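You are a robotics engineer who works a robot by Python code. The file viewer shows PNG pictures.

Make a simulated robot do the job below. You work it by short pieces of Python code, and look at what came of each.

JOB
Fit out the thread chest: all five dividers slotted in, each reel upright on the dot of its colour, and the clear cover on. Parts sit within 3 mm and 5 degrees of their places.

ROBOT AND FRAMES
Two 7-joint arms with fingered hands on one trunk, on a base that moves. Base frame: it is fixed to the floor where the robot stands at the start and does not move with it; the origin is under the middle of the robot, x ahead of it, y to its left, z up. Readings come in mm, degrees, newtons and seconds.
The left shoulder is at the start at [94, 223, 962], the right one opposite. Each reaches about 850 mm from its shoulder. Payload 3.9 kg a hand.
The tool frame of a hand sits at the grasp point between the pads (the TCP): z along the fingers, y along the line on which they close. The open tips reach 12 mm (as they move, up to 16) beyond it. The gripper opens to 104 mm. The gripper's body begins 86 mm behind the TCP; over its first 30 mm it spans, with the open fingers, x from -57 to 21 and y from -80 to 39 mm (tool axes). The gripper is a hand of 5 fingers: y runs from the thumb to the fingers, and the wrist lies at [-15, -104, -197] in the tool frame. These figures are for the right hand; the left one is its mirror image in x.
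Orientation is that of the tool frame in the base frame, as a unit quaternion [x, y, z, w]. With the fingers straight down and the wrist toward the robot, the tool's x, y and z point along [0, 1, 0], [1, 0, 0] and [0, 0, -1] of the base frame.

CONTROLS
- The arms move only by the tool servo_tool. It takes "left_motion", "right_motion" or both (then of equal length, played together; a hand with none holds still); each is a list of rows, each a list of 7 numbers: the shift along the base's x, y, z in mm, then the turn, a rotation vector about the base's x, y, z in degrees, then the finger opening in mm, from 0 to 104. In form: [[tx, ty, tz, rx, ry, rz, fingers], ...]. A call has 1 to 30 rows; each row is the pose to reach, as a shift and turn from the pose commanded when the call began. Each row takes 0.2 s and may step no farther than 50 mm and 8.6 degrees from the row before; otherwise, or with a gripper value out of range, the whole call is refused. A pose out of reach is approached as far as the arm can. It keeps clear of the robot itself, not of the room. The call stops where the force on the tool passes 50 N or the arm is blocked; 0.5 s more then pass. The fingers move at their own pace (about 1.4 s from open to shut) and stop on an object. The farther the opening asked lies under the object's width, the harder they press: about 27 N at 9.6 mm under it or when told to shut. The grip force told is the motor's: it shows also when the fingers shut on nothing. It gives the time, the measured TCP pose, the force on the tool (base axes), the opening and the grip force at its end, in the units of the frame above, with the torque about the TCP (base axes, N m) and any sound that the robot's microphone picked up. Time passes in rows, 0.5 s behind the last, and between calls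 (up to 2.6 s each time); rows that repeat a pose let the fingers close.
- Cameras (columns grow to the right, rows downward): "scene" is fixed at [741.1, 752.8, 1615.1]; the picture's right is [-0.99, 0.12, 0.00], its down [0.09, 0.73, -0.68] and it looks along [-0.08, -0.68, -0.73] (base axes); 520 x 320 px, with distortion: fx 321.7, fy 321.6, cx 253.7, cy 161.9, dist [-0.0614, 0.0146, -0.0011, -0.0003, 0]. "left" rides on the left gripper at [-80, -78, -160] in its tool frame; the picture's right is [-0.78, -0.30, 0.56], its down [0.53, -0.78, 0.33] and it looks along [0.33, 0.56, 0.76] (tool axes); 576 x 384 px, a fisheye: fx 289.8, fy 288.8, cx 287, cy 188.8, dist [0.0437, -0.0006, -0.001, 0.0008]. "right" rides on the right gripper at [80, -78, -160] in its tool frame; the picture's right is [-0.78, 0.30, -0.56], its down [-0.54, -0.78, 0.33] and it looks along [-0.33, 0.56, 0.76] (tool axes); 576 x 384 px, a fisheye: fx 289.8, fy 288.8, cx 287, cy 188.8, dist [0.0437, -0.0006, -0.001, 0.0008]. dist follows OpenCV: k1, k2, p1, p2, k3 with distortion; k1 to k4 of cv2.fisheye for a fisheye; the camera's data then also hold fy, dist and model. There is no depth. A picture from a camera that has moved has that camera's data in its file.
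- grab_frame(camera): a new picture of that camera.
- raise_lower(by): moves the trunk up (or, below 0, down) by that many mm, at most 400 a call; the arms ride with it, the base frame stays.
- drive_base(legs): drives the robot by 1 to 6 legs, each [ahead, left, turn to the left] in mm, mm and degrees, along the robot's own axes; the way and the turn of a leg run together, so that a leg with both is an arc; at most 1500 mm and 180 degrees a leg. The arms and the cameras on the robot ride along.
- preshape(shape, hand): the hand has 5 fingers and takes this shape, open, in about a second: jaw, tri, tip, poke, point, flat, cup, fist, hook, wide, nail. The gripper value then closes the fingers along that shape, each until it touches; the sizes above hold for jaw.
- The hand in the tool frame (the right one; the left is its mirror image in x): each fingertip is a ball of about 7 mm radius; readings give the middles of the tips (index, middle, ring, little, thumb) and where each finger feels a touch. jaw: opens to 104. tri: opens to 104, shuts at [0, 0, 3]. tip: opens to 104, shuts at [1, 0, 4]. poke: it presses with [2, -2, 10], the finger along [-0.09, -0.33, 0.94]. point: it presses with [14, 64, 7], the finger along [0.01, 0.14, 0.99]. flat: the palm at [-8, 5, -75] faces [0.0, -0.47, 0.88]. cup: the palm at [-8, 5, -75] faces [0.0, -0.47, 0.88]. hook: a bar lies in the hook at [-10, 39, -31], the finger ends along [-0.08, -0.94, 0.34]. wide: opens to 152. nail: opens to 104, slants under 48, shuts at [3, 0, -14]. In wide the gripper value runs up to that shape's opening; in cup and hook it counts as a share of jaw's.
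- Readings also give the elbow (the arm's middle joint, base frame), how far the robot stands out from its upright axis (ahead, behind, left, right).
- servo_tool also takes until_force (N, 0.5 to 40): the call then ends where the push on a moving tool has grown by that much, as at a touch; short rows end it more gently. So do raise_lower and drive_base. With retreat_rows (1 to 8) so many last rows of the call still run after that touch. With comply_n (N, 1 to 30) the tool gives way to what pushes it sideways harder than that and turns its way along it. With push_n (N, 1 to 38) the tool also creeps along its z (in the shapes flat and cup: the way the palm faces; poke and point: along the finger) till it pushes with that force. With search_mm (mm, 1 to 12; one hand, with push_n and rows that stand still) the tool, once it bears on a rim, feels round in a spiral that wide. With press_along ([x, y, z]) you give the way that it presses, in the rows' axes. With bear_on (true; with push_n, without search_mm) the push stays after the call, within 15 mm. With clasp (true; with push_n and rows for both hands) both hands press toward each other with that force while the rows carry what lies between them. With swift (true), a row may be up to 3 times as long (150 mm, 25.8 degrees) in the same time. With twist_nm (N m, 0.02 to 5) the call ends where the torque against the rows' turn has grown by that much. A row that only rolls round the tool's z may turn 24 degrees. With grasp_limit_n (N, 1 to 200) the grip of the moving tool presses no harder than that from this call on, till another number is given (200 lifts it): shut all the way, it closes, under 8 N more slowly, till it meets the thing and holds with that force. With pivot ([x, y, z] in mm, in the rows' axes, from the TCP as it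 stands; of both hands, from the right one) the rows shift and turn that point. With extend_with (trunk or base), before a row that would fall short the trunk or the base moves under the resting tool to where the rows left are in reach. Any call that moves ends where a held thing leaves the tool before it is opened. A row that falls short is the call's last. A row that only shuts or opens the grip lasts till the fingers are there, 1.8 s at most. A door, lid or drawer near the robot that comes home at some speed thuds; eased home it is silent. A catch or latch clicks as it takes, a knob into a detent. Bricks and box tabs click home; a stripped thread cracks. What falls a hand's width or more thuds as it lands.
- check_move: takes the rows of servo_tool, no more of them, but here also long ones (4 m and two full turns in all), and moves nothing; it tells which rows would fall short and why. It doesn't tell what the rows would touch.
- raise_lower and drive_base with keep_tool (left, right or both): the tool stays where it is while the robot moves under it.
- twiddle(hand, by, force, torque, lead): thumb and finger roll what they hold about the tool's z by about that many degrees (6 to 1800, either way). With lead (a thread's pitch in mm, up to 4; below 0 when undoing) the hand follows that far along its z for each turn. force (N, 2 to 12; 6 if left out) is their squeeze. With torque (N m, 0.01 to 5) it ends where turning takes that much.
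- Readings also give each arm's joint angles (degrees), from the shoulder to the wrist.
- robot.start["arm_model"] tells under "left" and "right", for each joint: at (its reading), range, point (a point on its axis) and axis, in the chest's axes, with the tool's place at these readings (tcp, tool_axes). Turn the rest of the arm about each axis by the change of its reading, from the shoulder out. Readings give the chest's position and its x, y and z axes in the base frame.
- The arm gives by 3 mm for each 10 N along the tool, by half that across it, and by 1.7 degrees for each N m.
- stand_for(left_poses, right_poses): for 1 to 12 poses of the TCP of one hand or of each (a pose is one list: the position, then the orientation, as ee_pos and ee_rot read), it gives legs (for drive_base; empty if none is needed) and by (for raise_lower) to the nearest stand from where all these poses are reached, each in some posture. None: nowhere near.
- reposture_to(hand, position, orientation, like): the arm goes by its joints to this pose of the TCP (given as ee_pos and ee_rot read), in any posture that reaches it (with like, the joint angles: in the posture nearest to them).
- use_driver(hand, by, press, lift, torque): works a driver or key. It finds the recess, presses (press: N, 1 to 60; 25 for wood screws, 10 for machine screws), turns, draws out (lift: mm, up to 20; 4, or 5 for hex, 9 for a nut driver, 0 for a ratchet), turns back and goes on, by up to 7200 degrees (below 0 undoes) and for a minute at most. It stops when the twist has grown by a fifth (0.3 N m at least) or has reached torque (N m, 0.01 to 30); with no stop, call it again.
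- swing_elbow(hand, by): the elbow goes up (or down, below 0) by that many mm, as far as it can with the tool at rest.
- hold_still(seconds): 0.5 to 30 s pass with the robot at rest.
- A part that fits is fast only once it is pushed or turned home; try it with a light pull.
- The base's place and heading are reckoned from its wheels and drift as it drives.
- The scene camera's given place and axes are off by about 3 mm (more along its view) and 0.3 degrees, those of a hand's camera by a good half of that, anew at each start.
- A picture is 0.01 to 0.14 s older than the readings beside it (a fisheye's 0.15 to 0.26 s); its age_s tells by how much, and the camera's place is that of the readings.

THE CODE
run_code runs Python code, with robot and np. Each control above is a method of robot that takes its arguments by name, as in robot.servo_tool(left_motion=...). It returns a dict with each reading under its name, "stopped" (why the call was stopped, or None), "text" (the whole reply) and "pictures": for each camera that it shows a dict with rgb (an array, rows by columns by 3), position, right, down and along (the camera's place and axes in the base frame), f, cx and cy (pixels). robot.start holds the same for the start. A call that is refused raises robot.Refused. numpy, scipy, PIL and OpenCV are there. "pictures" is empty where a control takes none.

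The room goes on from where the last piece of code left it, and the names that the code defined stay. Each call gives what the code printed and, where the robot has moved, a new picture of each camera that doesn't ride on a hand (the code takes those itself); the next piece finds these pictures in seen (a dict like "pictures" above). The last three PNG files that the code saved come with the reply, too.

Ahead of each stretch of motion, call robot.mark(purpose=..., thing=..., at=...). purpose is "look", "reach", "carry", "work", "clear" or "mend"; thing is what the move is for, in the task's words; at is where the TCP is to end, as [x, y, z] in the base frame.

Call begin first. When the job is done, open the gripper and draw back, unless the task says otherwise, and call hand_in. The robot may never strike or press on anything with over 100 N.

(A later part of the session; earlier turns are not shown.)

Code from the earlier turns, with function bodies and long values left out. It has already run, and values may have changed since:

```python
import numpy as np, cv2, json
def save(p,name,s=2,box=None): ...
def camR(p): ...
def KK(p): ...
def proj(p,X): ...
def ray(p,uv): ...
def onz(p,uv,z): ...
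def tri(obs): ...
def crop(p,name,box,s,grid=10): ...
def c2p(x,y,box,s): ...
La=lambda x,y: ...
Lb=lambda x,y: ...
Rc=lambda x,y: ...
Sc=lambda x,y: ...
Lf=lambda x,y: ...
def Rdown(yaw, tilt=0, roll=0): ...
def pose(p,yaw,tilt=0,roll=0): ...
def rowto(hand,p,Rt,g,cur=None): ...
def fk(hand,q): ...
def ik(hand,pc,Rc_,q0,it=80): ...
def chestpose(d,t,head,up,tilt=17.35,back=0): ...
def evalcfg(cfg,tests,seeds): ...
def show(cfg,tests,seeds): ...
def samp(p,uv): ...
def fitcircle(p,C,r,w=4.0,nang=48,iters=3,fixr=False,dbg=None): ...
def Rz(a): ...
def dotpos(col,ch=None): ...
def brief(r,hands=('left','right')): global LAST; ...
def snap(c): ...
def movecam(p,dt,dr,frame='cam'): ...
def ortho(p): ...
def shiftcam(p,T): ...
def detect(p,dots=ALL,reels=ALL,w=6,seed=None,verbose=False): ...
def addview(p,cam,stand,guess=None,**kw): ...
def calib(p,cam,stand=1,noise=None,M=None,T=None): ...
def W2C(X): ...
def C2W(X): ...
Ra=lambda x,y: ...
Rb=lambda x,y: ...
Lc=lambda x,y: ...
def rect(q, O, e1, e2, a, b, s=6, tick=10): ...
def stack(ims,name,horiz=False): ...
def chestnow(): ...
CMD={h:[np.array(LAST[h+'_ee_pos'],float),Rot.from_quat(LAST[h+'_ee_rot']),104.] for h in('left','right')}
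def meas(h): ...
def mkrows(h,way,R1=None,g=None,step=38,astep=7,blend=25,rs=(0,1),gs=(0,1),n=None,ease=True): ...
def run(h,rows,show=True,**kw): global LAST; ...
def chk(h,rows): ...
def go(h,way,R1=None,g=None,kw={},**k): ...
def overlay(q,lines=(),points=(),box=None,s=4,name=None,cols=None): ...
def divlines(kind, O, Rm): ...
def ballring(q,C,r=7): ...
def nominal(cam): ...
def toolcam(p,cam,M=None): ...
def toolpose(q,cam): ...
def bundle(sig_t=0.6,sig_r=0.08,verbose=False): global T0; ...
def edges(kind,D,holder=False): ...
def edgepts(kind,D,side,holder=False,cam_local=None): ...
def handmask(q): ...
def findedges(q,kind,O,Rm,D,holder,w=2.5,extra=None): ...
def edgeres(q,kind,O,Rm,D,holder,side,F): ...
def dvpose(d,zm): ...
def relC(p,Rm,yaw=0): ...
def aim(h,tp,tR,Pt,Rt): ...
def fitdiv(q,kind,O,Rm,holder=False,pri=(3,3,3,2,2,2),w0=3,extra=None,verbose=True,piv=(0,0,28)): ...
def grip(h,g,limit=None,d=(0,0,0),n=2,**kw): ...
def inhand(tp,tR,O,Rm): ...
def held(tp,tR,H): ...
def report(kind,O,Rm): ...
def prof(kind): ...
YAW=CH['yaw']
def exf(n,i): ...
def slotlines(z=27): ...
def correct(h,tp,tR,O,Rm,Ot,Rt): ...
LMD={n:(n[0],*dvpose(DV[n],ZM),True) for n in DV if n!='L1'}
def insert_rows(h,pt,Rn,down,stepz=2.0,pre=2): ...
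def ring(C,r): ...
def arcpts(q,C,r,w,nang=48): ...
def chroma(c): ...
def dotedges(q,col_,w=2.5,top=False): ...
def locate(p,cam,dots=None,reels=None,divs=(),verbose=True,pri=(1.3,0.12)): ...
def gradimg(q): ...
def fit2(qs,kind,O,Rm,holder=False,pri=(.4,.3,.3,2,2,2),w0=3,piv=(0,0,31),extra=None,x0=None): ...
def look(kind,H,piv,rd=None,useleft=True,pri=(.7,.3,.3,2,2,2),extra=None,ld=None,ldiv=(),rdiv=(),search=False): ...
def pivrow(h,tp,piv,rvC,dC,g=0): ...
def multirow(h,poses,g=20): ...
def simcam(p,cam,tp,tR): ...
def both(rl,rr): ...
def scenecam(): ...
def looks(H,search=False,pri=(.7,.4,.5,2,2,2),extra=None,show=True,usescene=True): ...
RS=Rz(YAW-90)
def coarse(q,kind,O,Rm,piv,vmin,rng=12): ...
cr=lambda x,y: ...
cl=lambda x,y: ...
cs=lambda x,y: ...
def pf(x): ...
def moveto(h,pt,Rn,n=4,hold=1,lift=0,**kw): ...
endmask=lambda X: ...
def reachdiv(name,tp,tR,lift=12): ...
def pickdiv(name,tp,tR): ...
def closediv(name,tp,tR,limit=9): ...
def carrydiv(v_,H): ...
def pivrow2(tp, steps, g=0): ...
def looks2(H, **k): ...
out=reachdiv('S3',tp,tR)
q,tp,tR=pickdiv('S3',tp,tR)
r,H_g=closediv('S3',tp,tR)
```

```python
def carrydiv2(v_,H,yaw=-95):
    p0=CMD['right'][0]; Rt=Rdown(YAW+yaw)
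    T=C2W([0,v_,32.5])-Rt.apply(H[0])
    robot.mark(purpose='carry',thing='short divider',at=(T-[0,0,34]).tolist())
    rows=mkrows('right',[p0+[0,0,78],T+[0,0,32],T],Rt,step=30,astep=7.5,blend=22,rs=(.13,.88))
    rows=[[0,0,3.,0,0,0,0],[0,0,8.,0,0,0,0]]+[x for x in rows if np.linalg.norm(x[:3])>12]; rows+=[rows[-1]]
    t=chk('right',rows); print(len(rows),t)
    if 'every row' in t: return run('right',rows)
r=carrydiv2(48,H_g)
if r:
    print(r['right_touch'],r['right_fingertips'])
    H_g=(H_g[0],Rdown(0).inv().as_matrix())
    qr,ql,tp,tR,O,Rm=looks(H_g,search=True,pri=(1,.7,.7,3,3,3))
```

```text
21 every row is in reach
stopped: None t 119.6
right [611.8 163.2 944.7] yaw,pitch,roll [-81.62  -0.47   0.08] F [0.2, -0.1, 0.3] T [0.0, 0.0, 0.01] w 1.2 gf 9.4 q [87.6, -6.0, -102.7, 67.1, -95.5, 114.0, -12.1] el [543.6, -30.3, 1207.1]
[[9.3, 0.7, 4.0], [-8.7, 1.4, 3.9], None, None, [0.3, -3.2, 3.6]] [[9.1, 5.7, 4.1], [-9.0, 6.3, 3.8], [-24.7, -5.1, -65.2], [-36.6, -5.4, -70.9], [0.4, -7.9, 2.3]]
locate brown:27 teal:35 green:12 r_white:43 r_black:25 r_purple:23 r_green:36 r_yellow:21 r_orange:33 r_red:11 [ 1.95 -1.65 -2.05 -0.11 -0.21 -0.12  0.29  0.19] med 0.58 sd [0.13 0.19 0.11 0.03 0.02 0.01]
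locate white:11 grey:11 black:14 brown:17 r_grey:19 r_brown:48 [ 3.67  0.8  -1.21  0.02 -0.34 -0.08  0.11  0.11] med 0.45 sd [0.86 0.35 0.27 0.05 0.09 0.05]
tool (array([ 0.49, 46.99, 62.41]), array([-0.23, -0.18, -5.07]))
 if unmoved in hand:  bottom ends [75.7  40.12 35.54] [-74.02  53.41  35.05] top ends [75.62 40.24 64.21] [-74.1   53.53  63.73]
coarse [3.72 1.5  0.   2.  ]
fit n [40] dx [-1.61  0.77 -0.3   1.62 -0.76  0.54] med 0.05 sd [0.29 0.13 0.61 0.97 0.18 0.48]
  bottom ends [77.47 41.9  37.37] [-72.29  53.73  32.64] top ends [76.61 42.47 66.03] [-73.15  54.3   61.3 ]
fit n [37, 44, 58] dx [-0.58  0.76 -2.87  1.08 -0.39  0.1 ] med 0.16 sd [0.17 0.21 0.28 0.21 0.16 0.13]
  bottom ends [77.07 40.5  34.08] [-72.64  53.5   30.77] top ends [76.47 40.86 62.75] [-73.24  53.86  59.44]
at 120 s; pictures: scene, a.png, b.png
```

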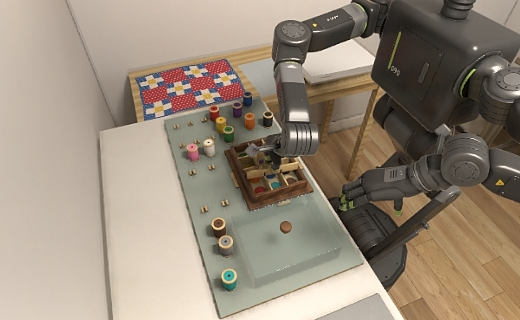

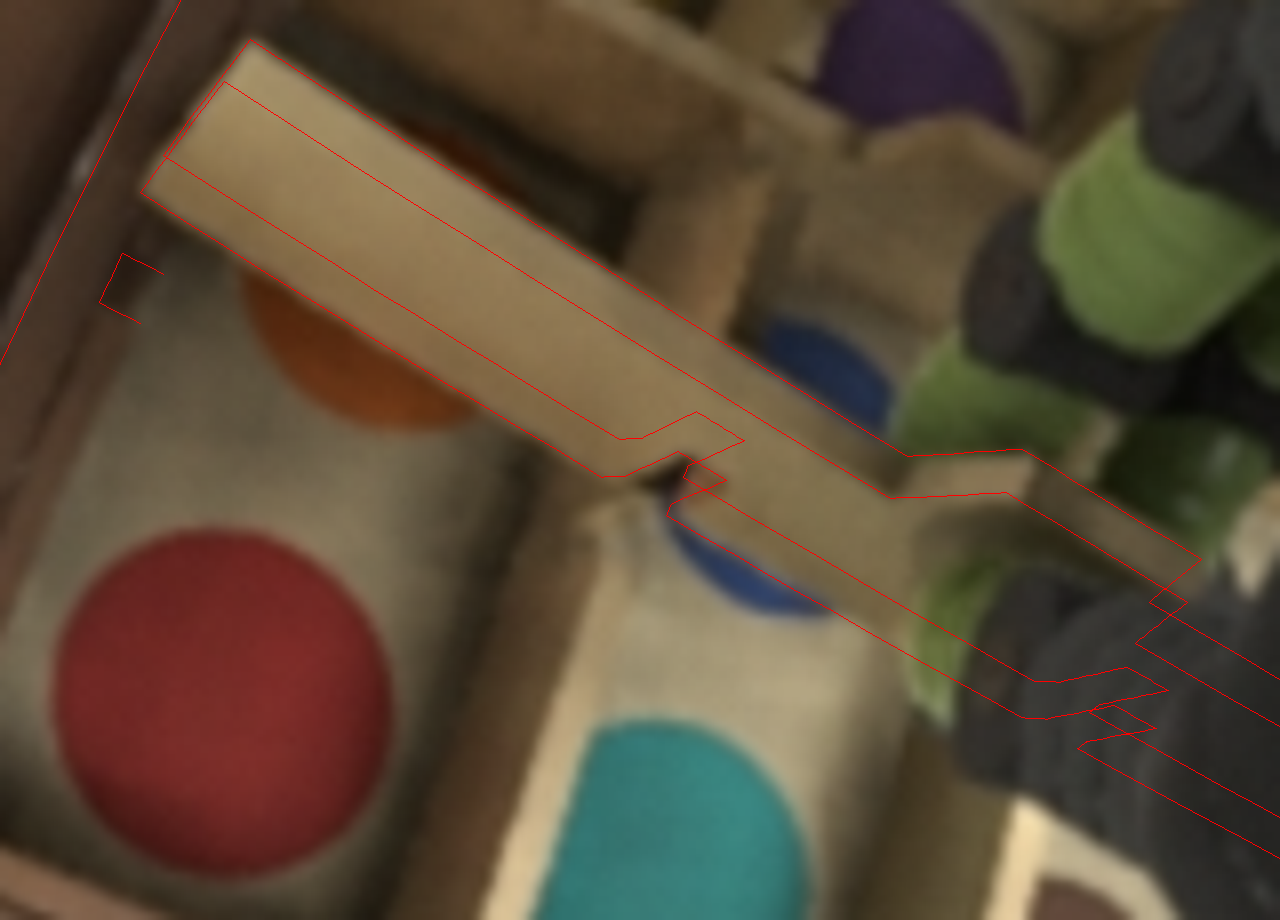

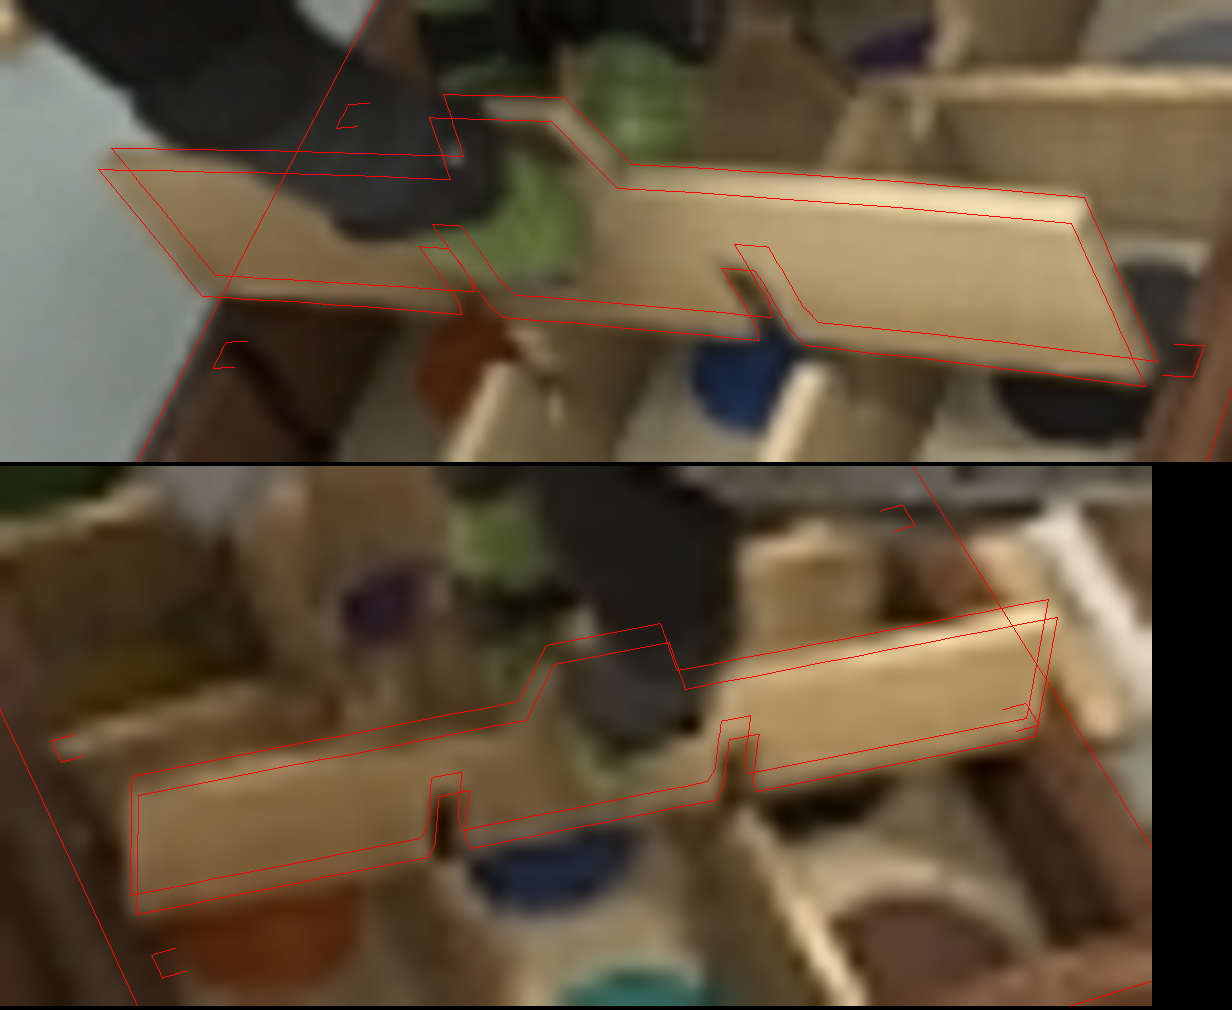

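```python
H_g=inhand(tp,tR,O,Rm)
pt,Rn=correct('right',tp,tR,O,Rm,C2W([0,48,29.8]),RS)
print(pt-CMD['right'][0],(Rn*CMD['right'][1].inv()).as_rotvec(degrees=True)@Rz(YAW))
r=moveto('right',pt,Rn,n=4,hold=1)
qr,ql,tp,tR,O,Rm=looks(H_g,search=True,pri=(1,.7,.7,3,3,3))
```

```text
[-1.63  0.15 -2.6 ] [0.67 1.23 4.97]
stopped: None t 120.7
right [610.9 163.4 942.8] yaw,pitch,roll [-76.45   0.28  -1.35] F [-1.1, 0.6, -0.6] T [0.01, 0.02, -0.03] w 1.2 gf 8.8 q [87.9, -5.3, -103.2, 69.2, -96.4, 112.6, -16.4] el [551.2, -33.6, 1208.3]
[[9.0, 1.1, 4.6], [-9.0, 1.5, 3.8], None, None, [-0.1, -2.3, 2.8]] [[9.1, 5.7, 4.1], [-9.0, 6.3, 3.8], [-24.7, -5.1, -65.2], [-36.6, -5.4, -70.9], [0.4, -7.9, 2.3]]
locate brown:20 teal:34 green:13 r_white:36 r_black:23 r_purple:21 r_green:33 r_yellow:24 r_orange:28 r_red:12 [ 2.5  -1.25  0.69 -0.21 -0.2   0.52  0.31  0.16] med 0.56 sd [0.15 0.17 0.11 0.03 0.02 0.01]
locate white:11 grey:11 brown:17 teal:8 r_grey:21 r_brown:48 [ 2.54  1.34 -1.74  0.05 -0.27 -0.01  0.11  0.09] med 0.41 sd [0.77 0.49 0.3  0.06 0.08 0.04]
tool (array([-1.22, 47.61, 57.76]), array([ 0.29,  1.03, -0.47]))
 if unmoved in hand:  bottom ends [75.02 47.54 27.8 ] [-75.29  48.5   27.69] top ends [75.   47.6  56.47] [-75.31  48.56  56.37]
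coarse [4.28 1.5  0.   0.5 ]
fit n [49] dx [-0.74  0.08  1.83  0.87 -0.46  0.53] med 0.08 sd [0.28 0.13 0.64 0.48 0.19 0.24]
  bottom ends [75.56 48.74 30.77] [-74.73  48.29  28.39] top ends [75.1  49.03 59.44] [-75.18  48.57  57.06]
fit n [39, 50, 58] dx [-0.51  0.23  0.76 -0.11 -0.43 -0.17] med 0.12 sd [0.14 0.17 0.22 0.21 0.16 0.13]
  bottom ends [75.18 47.6  28.42] [-75.12  49.    28.6 ] top ends [75.22 47.87 57.09] [-75.08  49.27  57.27]
at 121 s; pictures: scene, a.png, b.png
```

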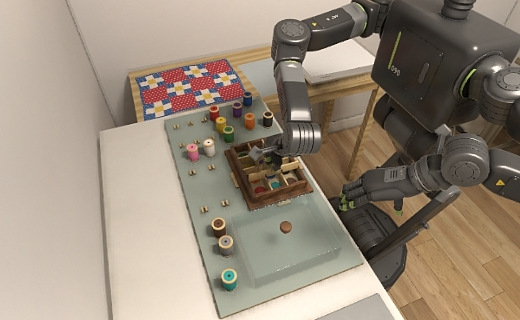

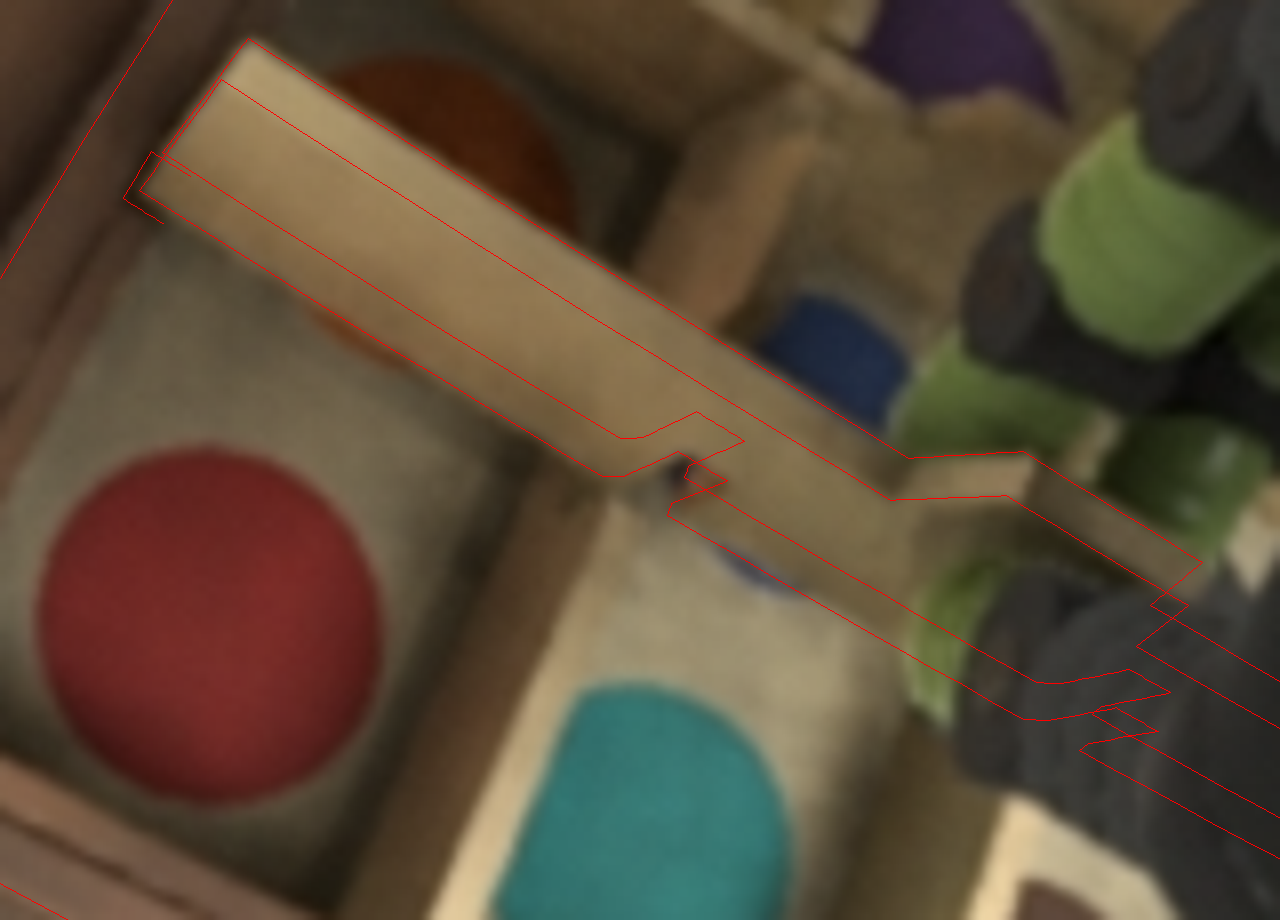

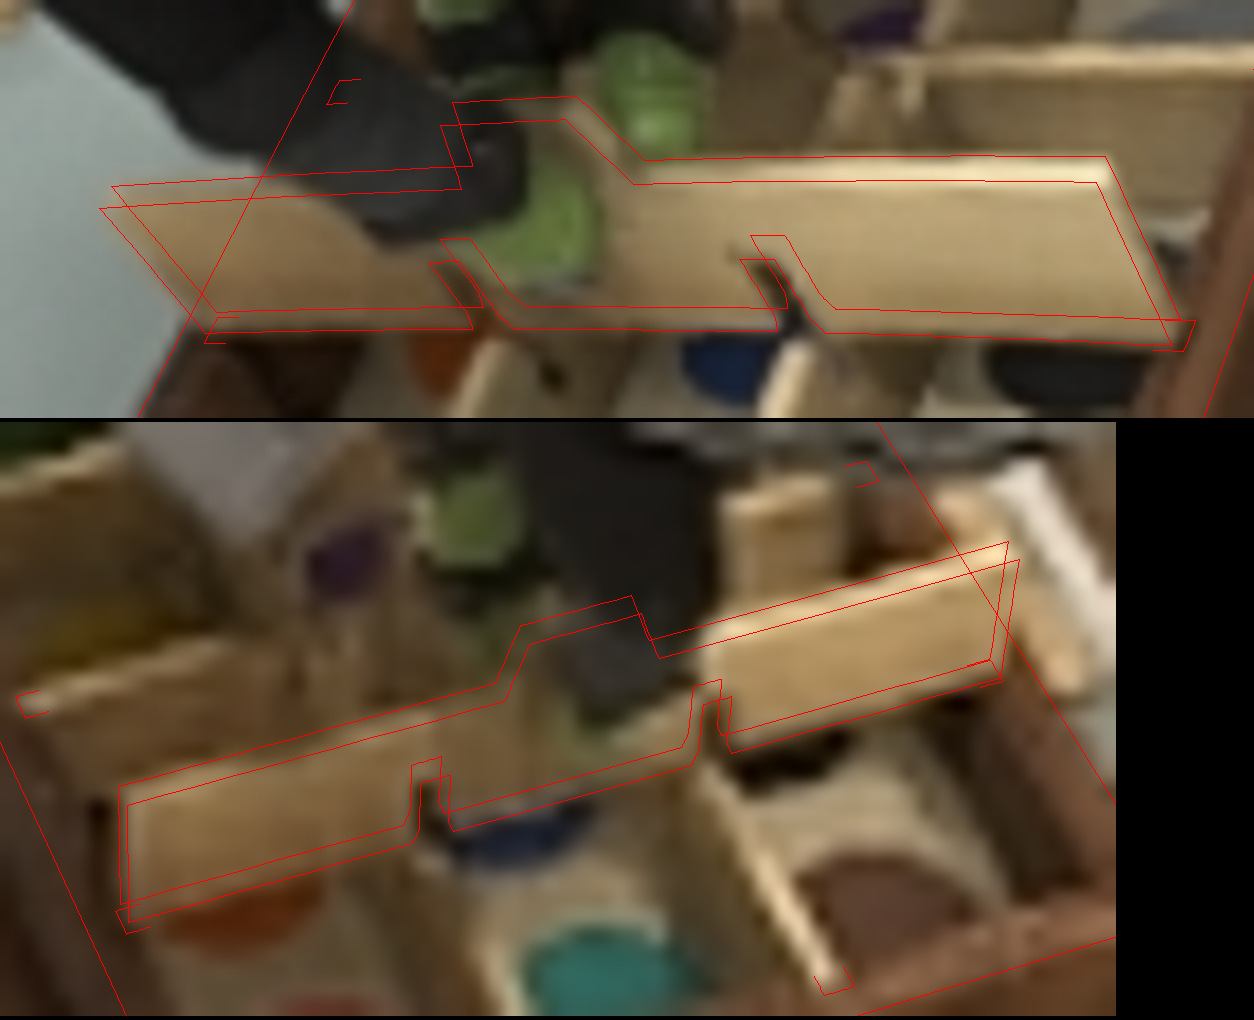

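```python
H_g=inhand(tp,tR,O,Rm)
pt,Rn=correct('right',tp,tR,O,Rm,C2W([0,48,28.5]),RS)
print(pt-CMD['right'][0],(Rn*CMD['right'][1].inv()).as_rotvec(degrees=True)@Rz(YAW))
rows=insert_rows('right',pt,Rn,6.5,stepz=1.7,pre=1); rows+=[rows[-1]]
robot.mark(purpose='carry',thing='short divider',at=(pt-[0,0,30]).tolist())
r=run('right',rows,until_force=3.5); print(r['right_touch'],r['right_fingertips'])
qr,ql,tp,tR,O,Rm=looks2(H_g,extra=endmask)
```

```text
[ 0.08 -0.59 -0.02] [ 0.54 -0.07  0.54]
stopped: None t 122.1
right [610.4 163.5 936.5] yaw,pitch,roll [-75.98   0.72  -1.18] F [-0.6, -0.7, 0.8] T [-0.04, -0.03, 0.0] w 1.2 gf 8.6 q [87.5, -5.0, -103.5, 69.7, -97.0, 111.7, -16.5] el [546.7, -39.6, 1208.5]
[[8.3, 0.2, 4.3], [-8.8, 1.3, 4.4], None, None, [-0.2, -2.6, 3.0]] [[9.1, 5.7, 4.1], [-9.0, 6.3, 3.8], [-24.7, -5.1, -65.2], [-36.6, -5.4, -70.9], [0.4, -7.9, 2.3]]
tool (array([-0.99, 48.06, 52.3 ]), array([0.85, 1.24, 0.57]))
fit n [45, 47, 61] dx [ 0.42 -0.25 -0.36  4.06 -0.02  0.73] med 0.19 sd [0.15 0.09 0.24 0.29 0.16 0.18]
  bottom ends [76.85 50.26 27.72] [-73.1   47.05  17.79] top ends [74.95 50.22 56.33] [-74.99  47.02  46.4 ]
at 122 s; pictures: scene, a.png
```

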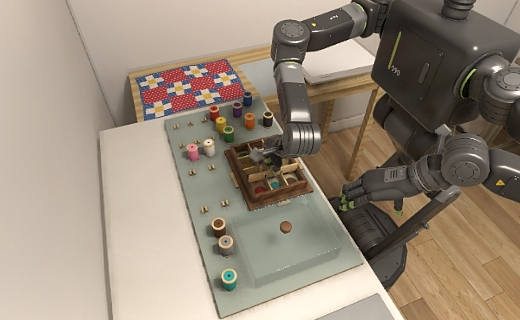

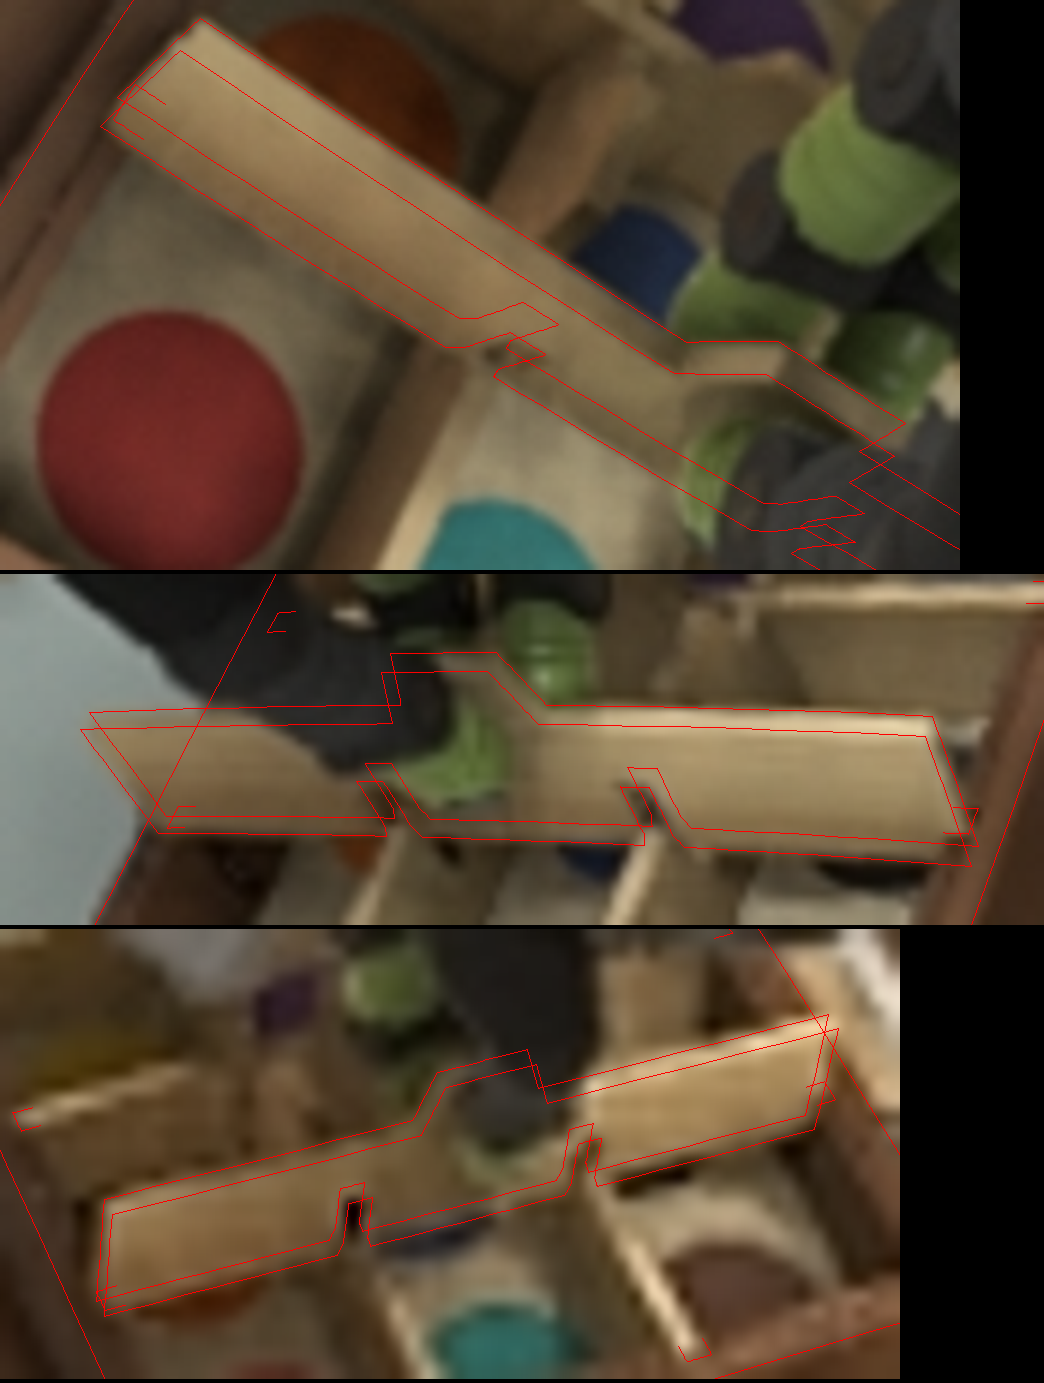

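```python
H_g=inhand(tp,tR,O,Rm)
near=C2W([-74,47.6,23])
rows=[]
for du,yz,py in [(-0.8,-.15,.1),(-1.6,-.35,.25),(-1.7,-.55,.45),(-1.7,-.75,.7),(-1.7,-.95,1.0),(-1.7,-1.1,1.4),(-1.7,-1.1,1.9),(-1.7,-1.05,2.4),(-1.7,-1.05,2.4)]:
    rows.append(pivrow2(tp,[(near,[0,py,yz],[du,0,0])]))
print(np.round(rows[-1],2))
robot.mark(purpose='work',thing='short divider',at=(tp+np.array(rows[-1][:3])).tolist())
r=run('right',rows,until_force=4); print(r['right_touch'],r['right_fingertips'])
qr,ql,tp,tR,O,Rm=looks2(H_g,extra=endmask)
```

```text
[-0.21 -1.44 -3.08 -0.56  2.33 -1.05  0.  ]
stopped: None t 124.6
right [612.1 161.7 932.5] yaw,pitch,roll [-77.04   0.78  -3.83] F [-0.3, -0.6, 1.5] T [0.02, -0.01, 0.03] w 1.3 gf 8.4 q [86.8, -5.4, -103.3, 66.9, -95.8, 112.2, -18.5] el [547.6, -35.6, 1205.4]
[[9.4, 1.4, 2.8], [-9.8, 2.3, 3.9], None, None, [0.6, -2.8, 3.3]] [[9.1, 5.7, 4.1], [-9.2, 7.6, 4.3], [-25.2, -4.5, -66.1], [-36.6, -5.4, -70.9], [0.0, -7.8, 2.3]]
tool (array([-1.93, 46.53, 48.45]), array([ 0.96,  3.59, -0.35]))
fit n [46, 49, 64] dx [ 0.05 -0.19  0.56  4.99  3.07  0.59] med 0.23 sd [0.16 0.09 0.27 0.32 0.18 0.21]
  bottom ends [76.6  49.61 28.  ] [-72.74  47.61  11.15] top ends [73.41 47.99 56.46] [-75.93  45.99  39.6 ]
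at 125 s; pictures: scene, a.png
```

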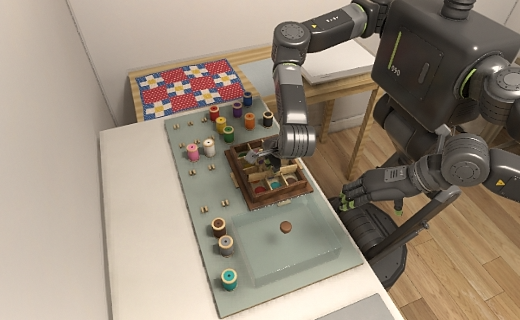

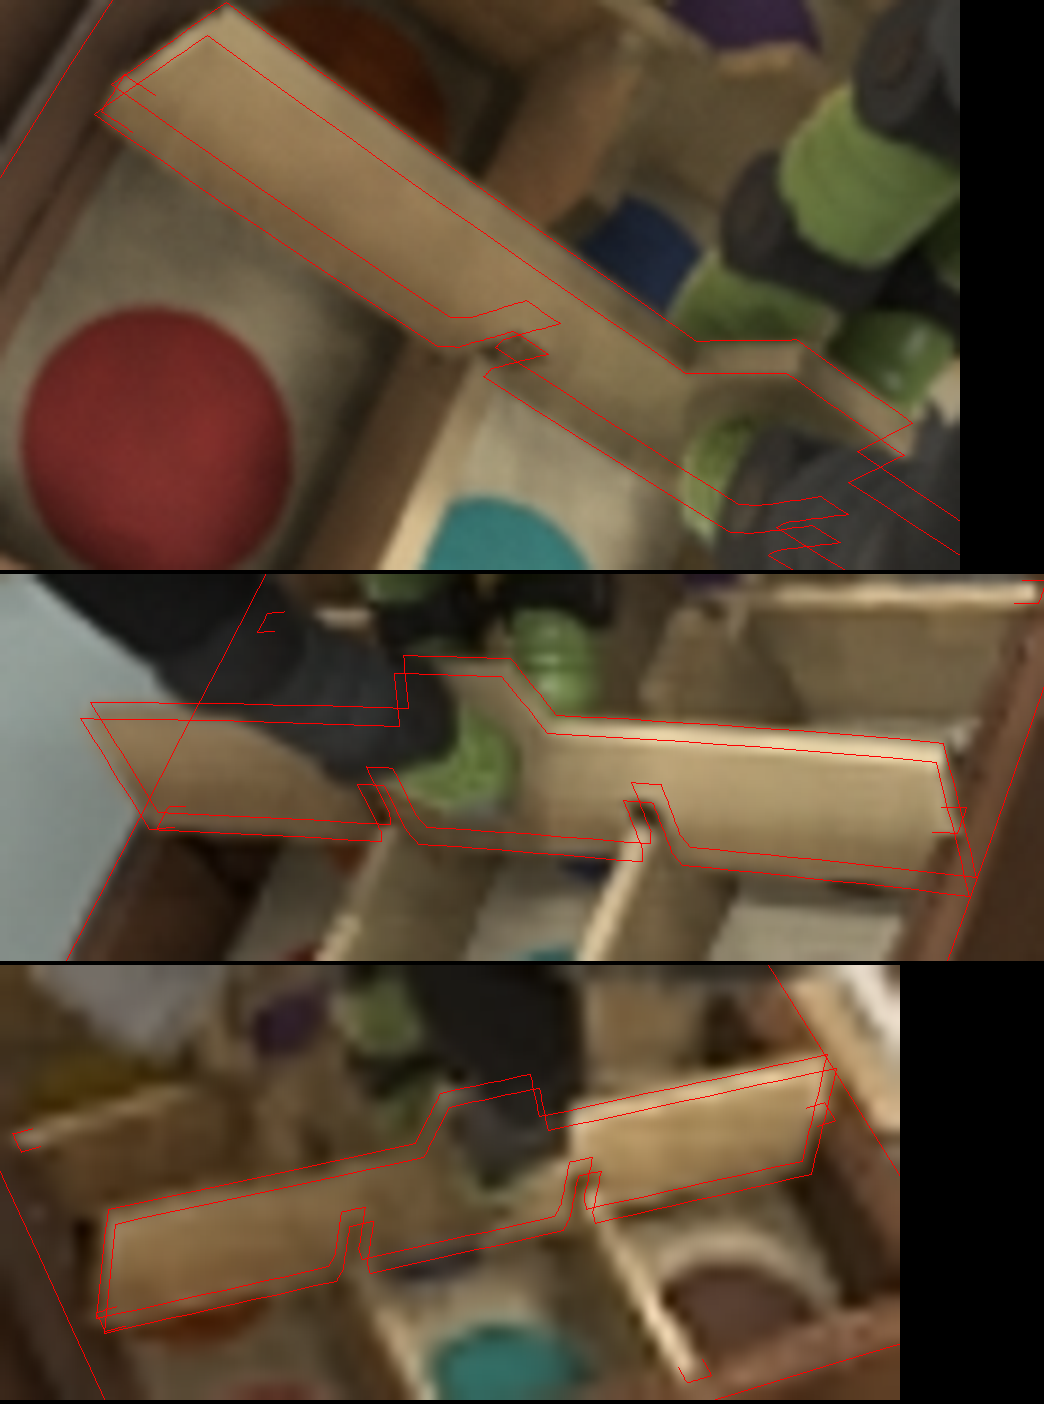

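```python
H_g=inhand(tp,tR,O,Rm)
far=C2W([76.6,49.6,28])
rows=[]
for f in (.3,.65,1,1):
    rows.append(pivrow2(tp,[(far,[-0.6*f,3.2*f,0],[-0.6*f,0.3*f,1.8*f])]))
print(np.round(rows[-1],2), chk('right',rows))
robot.mark(purpose='mend',thing='short divider',at=(tp+np.array(rows[-1][:3])).tolist())
r=run('right',rows); print(r['right_touch'],r['right_fingertips'])
qr,ql,tp,tR,O,Rm=looks2(H_g,extra=endmask)
```

```text
[ 0.52  0.68  6.18 -1.33  2.97  0.    0.  ] every row is in reach
stopped: None t 125.5
right [611.8 161.8 939. ] yaw,pitch,roll [-77.01   0.11  -7.03] F [0.9, -0.1, 0.8] T [0.0, -0.02, -0.02] w 1.3 gf 8.7 q [86.9, -6.7, -102.9, 62.9, -94.3, 113.9, -22.5] el [542.7, -27.9, 1205.4]
[[8.9, 0.9, 2.6], [-9.7, 1.7, 4.6], None, None, [-0.2, -2.3, 3.3]] [[9.1, 5.7, 4.1], [-9.2, 7.6, 4.3], [-25.2, -4.5, -66.1], [-36.6, -5.4, -70.9], [0.0, -7.8, 2.3]]
tool (array([-0.72, 47.44, 51.61]), array([ 0.53,  5.96, -0.33]))
fit n [37, 44, 62] dx [-0.35  0.37  0.8  -0.03 -1.16  0.44] med 0.24 sd [0.15 0.1  0.23 0.32 0.16 0.22]
  bottom ends [77.19 50.76 28.7 ] [-72.7   47.36  18.09] top ends [75.18 49.92 57.3 ] [-74.71  46.53  46.68]
at 126 s; pictures: scene, a.png
```

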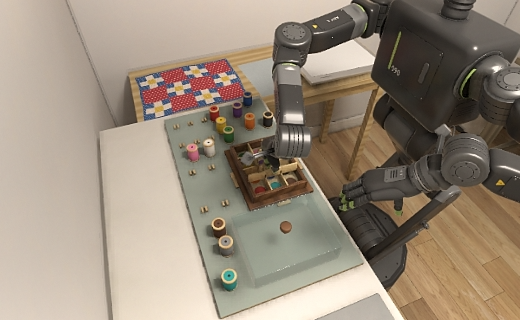

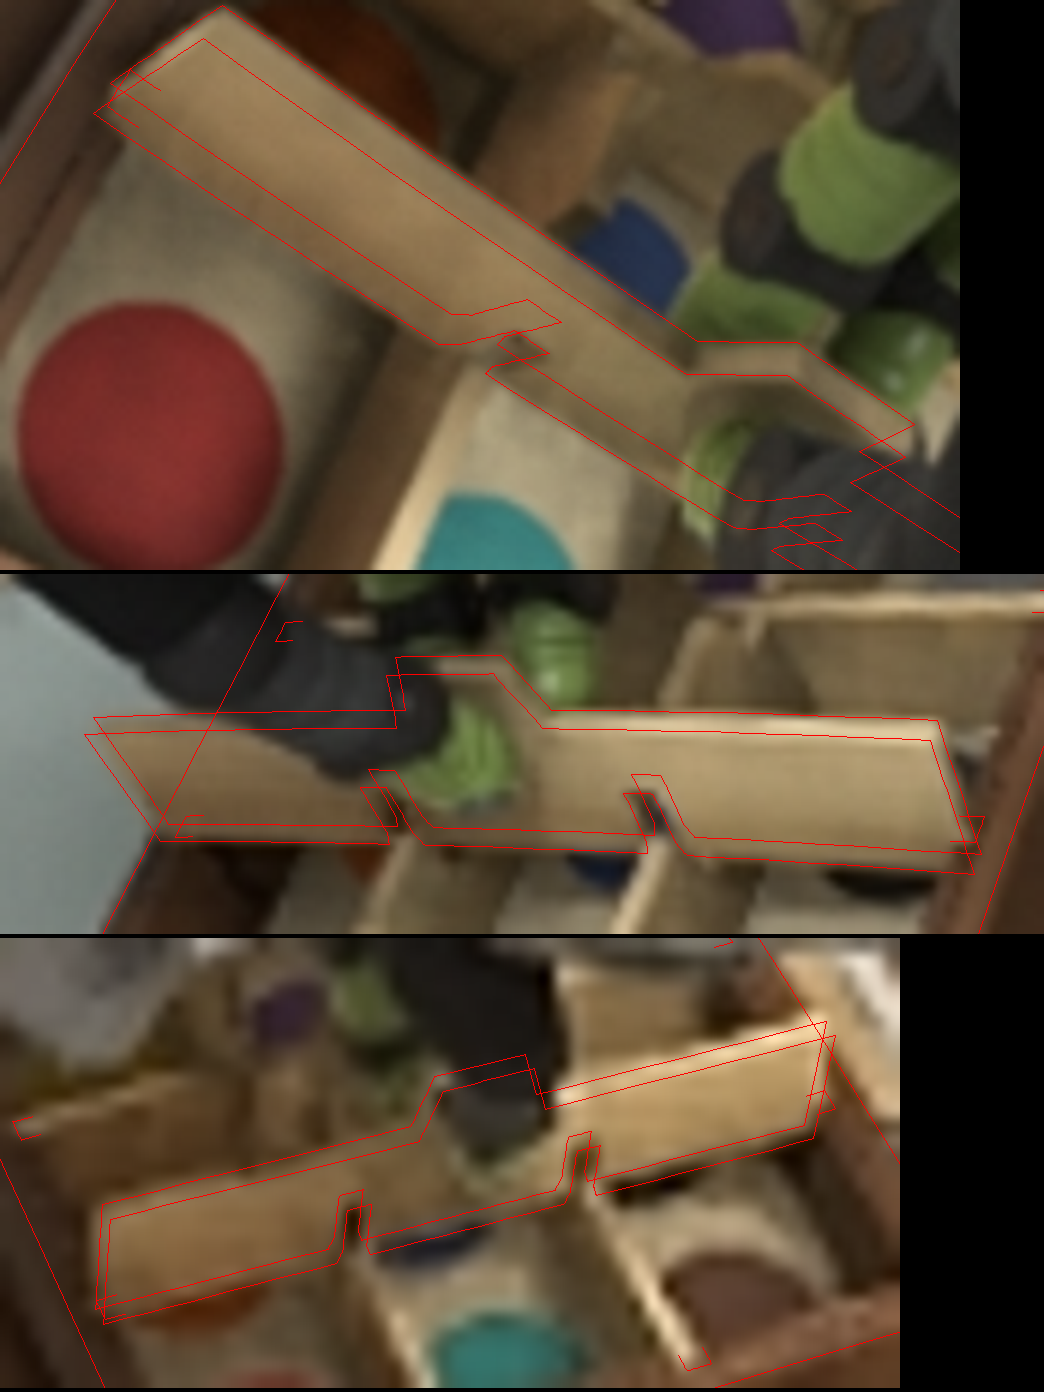

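```python
H_g=inhand(tp,tR,O,Rm)
far=C2W([77.2,50.8,28.7]); near=C2W([-73,47.4,22])
rows=[]
for f in (.3,.65,1,1):
    rows.append(pivrow2(tp,[(far,[0,1.2*f,0],[0,0,0.3*f]),(near,[-0.8*f,0,-1.3*f],[-2.2*f,0.3*f,0])]))
print(np.round(rows[-1],2), chk('right',rows))
r=run('right',rows); print(r['right_touch'],r['right_fingertips'])
qr,ql,tp,tR,O,Rm=looks2(H_g,extra=endmask)
```

```text
[-1.46 -1.29  1.93 -1.04  0.98 -1.31  0.  ] every row is in reach
stopped: None t 126.5
right [610.3 160.2 941.6] yaw,pitch,roll [-78.44  -0.81  -7.92] F [0.7, 0.7, -0.4] T [0.03, -0.02, 0.02] w 1.6 gf 8.9 q [86.8, -7.4, -102.8, 61.3, -93.3, 115.3, -22.3] el [545.6, -24.5, 1202.5]
[[9.3, 1.4, 3.2], [-8.1, 2.0, 3.2], None, None, [0.2, -3.3, 3.6]] [[9.1, 5.7, 4.1], [-9.2, 7.6, 4.3], [-25.2, -4.5, -66.1], [-36.6, -5.4, -70.9], [0.0, -7.8, 2.3]]
tool (array([-2.05, 46.63, 54.8 ]), array([-0.5 ,  7.91, -1.45]))
fit n [40, 41, 58] dx [-0.42  0.21  0.46 -3.13  1.29 -0.91] med 0.23 sd [0.15 0.1  0.23 0.34 0.17 0.22]
  bottom ends [73.77 48.02 25.53] [-76.5   49.44  28.36] top ends [74.3  47.1  54.18] [-75.97  48.52  57.02]
at 127 s; pictures: scene, a.png
```

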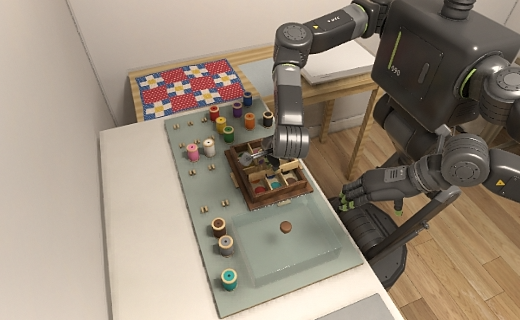

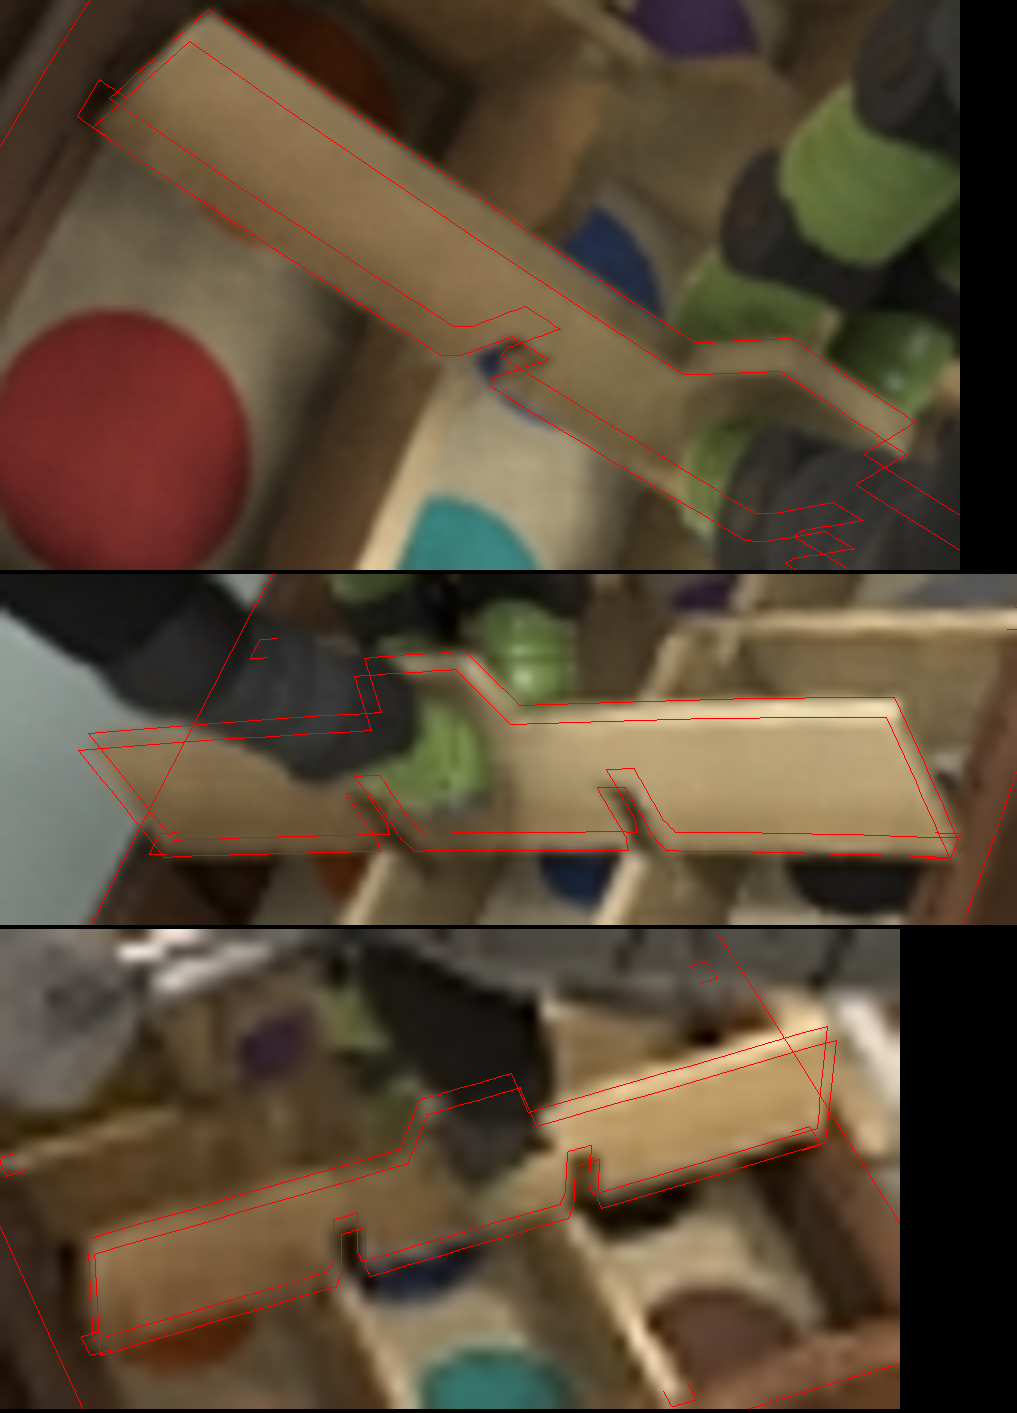

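```python
H_g=inhand(tp,tR,O,Rm)
far=C2W([73.8,48,25.5])
rows=[]
for f in (.5,1,1):
    rows.append(pivrow2(tp,[(far,[-0.5*f,0,0.5*f],[1.2*f,0,0])]))
print(np.round(rows[-1],2), chk('right',rows))
r=run('right',rows); print(r['right_touch'],r['right_fingertips'])
qr,ql,tp,tR,O,Rm=looks2(H_g,extra=endmask)
```

```text
[ 1.27 -0.11  0.01 -0.49 -0.12  0.5   0.  ] every row is in reach
stopped: None t 127.3
right [612.  161.2 940.6] yaw,pitch,roll [-78.08  -0.9   -7.94] F [-0.5, -0.9, 0.6] T [0.01, 0.0, 0.03] w 1.6 gf 8.9 q [86.9, -7.5, -103.0, 61.0, -93.6, 115.2, -23.0] el [541.4, -23.0, 1202.3]
[[8.8, 0.9, 2.7], [-8.4, 3.1, 3.1], None, None, [0.6, -3.8, 2.7]] [[9.1, 5.7, 4.1], [-9.2, 7.6, 4.3], [-25.2, -4.5, -66.1], [-36.6, -5.4, -70.9], [0.0, -7.8, 2.3]]
tool (array([-2.36, 45.96, 56.22]), array([-0.57,  7.7 , -1.49]))
fit n [40, 41, 55] dx [ 0.34 -0.09 -0.79 -0.91  0.6  -0.03] med 0.21 sd [0.2  0.09 0.3  0.32 0.18 0.22]
  bottom ends [72.99 47.24 25.24] [-77.24  48.76  29.93] top ends [73.87 46.05 53.88] [-76.36  47.57  58.56]
at 127 s; pictures: scene, a.png
```

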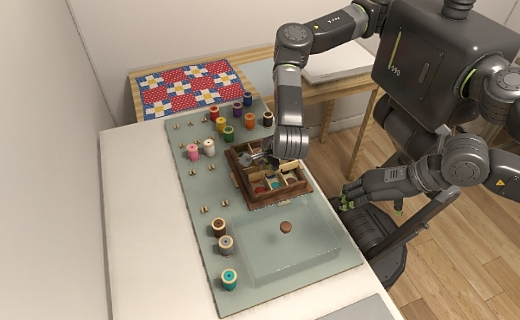

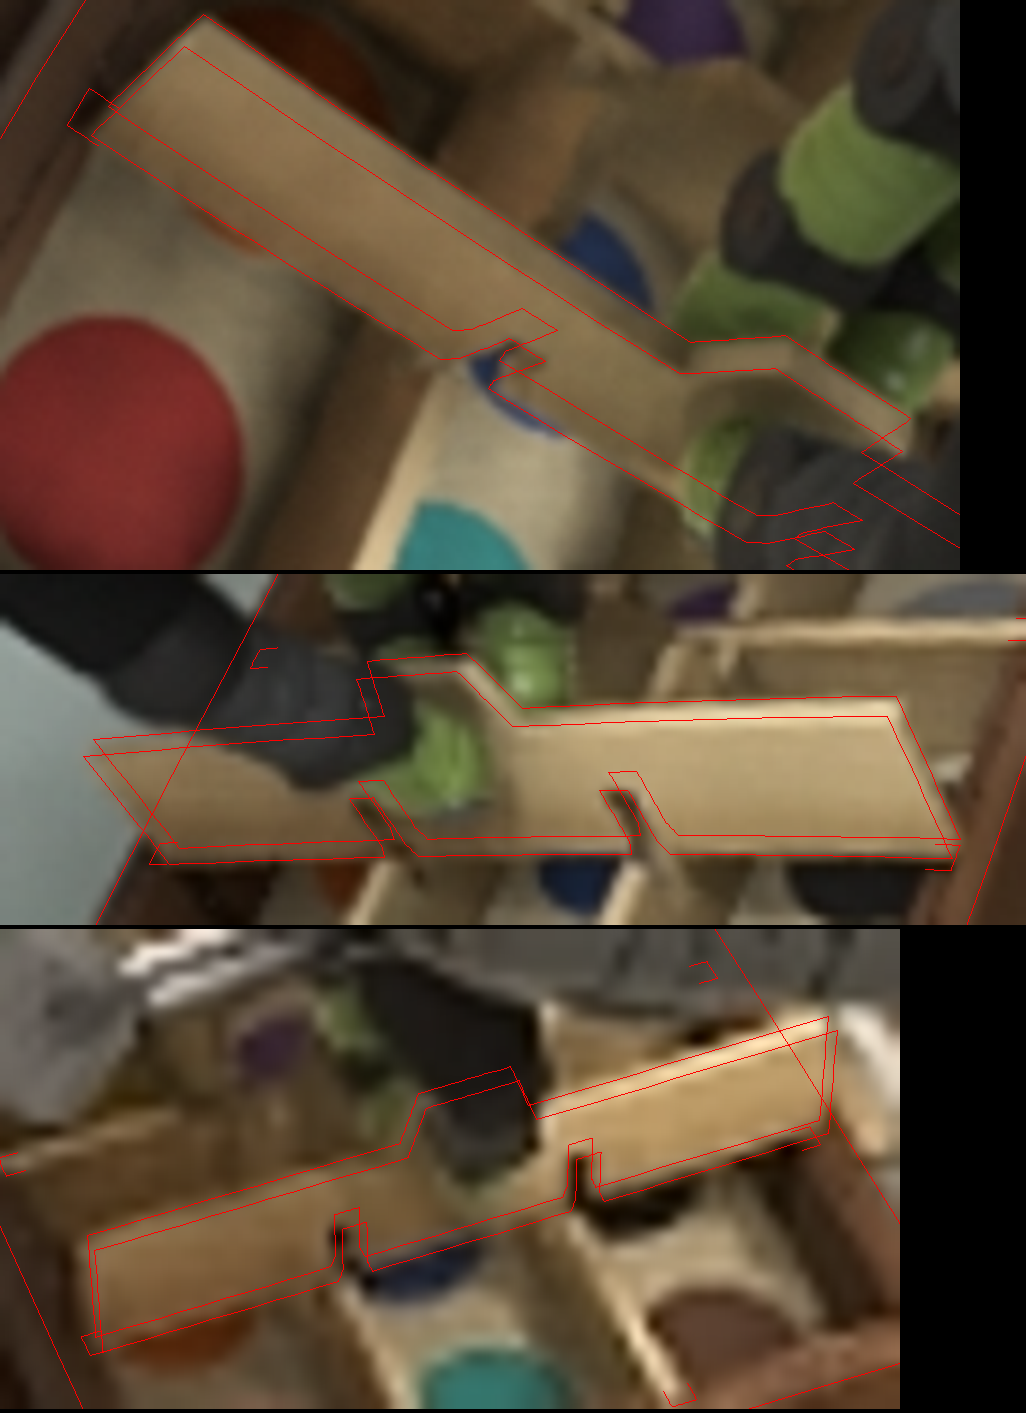

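```python
H_g=inhand(tp,tR,O,Rm)
far=C2W([73,47.3,25.2]); mid=C2W([-2,48,27.5])
rows=[]
for du,yz,py,dz in [(1.5,.3,0,0),(2.8,.55,0,0),(2.8,.55,-.4,-.3),(2.8,.55,-.8,-.8),(2.7,.55,-1.2,-1.5),(2.6,.55,-1.5,-2.5),(2.6,.55,-1.5,-2.5)]:
    rows.append(pivrow2(tp,[(mid,[-0.4,0,yz],[0,0,0]),(far,[0,py,0],[du,0.1,dz])]))
print(np.round(rows[-1],2), chk('right',rows))
robot.mark(purpose='work',thing='short divider',at=(tp+np.array(rows[-1][:3])).tolist())
r=run('right',rows,until_force=4); print(r['right_touch'],r['right_fingertips'])
qr,ql,tp,tR,O,Rm=looks2(H_g,extra=endmask)
```

```text
[ 1.71  0.72 -4.47 -0.05 -1.55  0.54  0.  ] every row is in reach
stopped: None t 129.0
right [614.2 161.  936.2] yaw,pitch,roll [-77.39  -1.26  -6.37] F [-1.7, -0.5, 0.8] T [0.04, 0.01, 0.04] w 1.6 gf 8.5 q [86.7, -7.4, -103.8, 62.1, -94.7, 114.4, -22.0] el [541.3, -27.3, 1201.1]
[[9.0, 1.1, 3.3], [-9.9, 1.8, 3.4], None, None, [-0.2, -3.4, 3.4]] [[9.1, 5.7, 4.1], [-9.2, 7.6, 4.3], [-25.2, -4.5, -66.1], [-36.6, -5.4, -70.9], [0.0, -7.8, 2.3]]
tool (array([ 0.38, 46.05, 52.47]), array([-1.2 ,  6.52, -0.77]))
fit n [40, 42, 56] dx [ 1.2  -0.3  -2.05  1.13 -0.05  0.06] med 0.19 sd [0.21 0.09 0.3  0.27 0.19 0.19]
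  bottom ends [76.56 46.91 22.43] [-73.73  46.38  21.05] top ends [76.3  46.05 51.09] [-73.99  45.52  49.71]
at 129 s; pictures: scene, a.png
```

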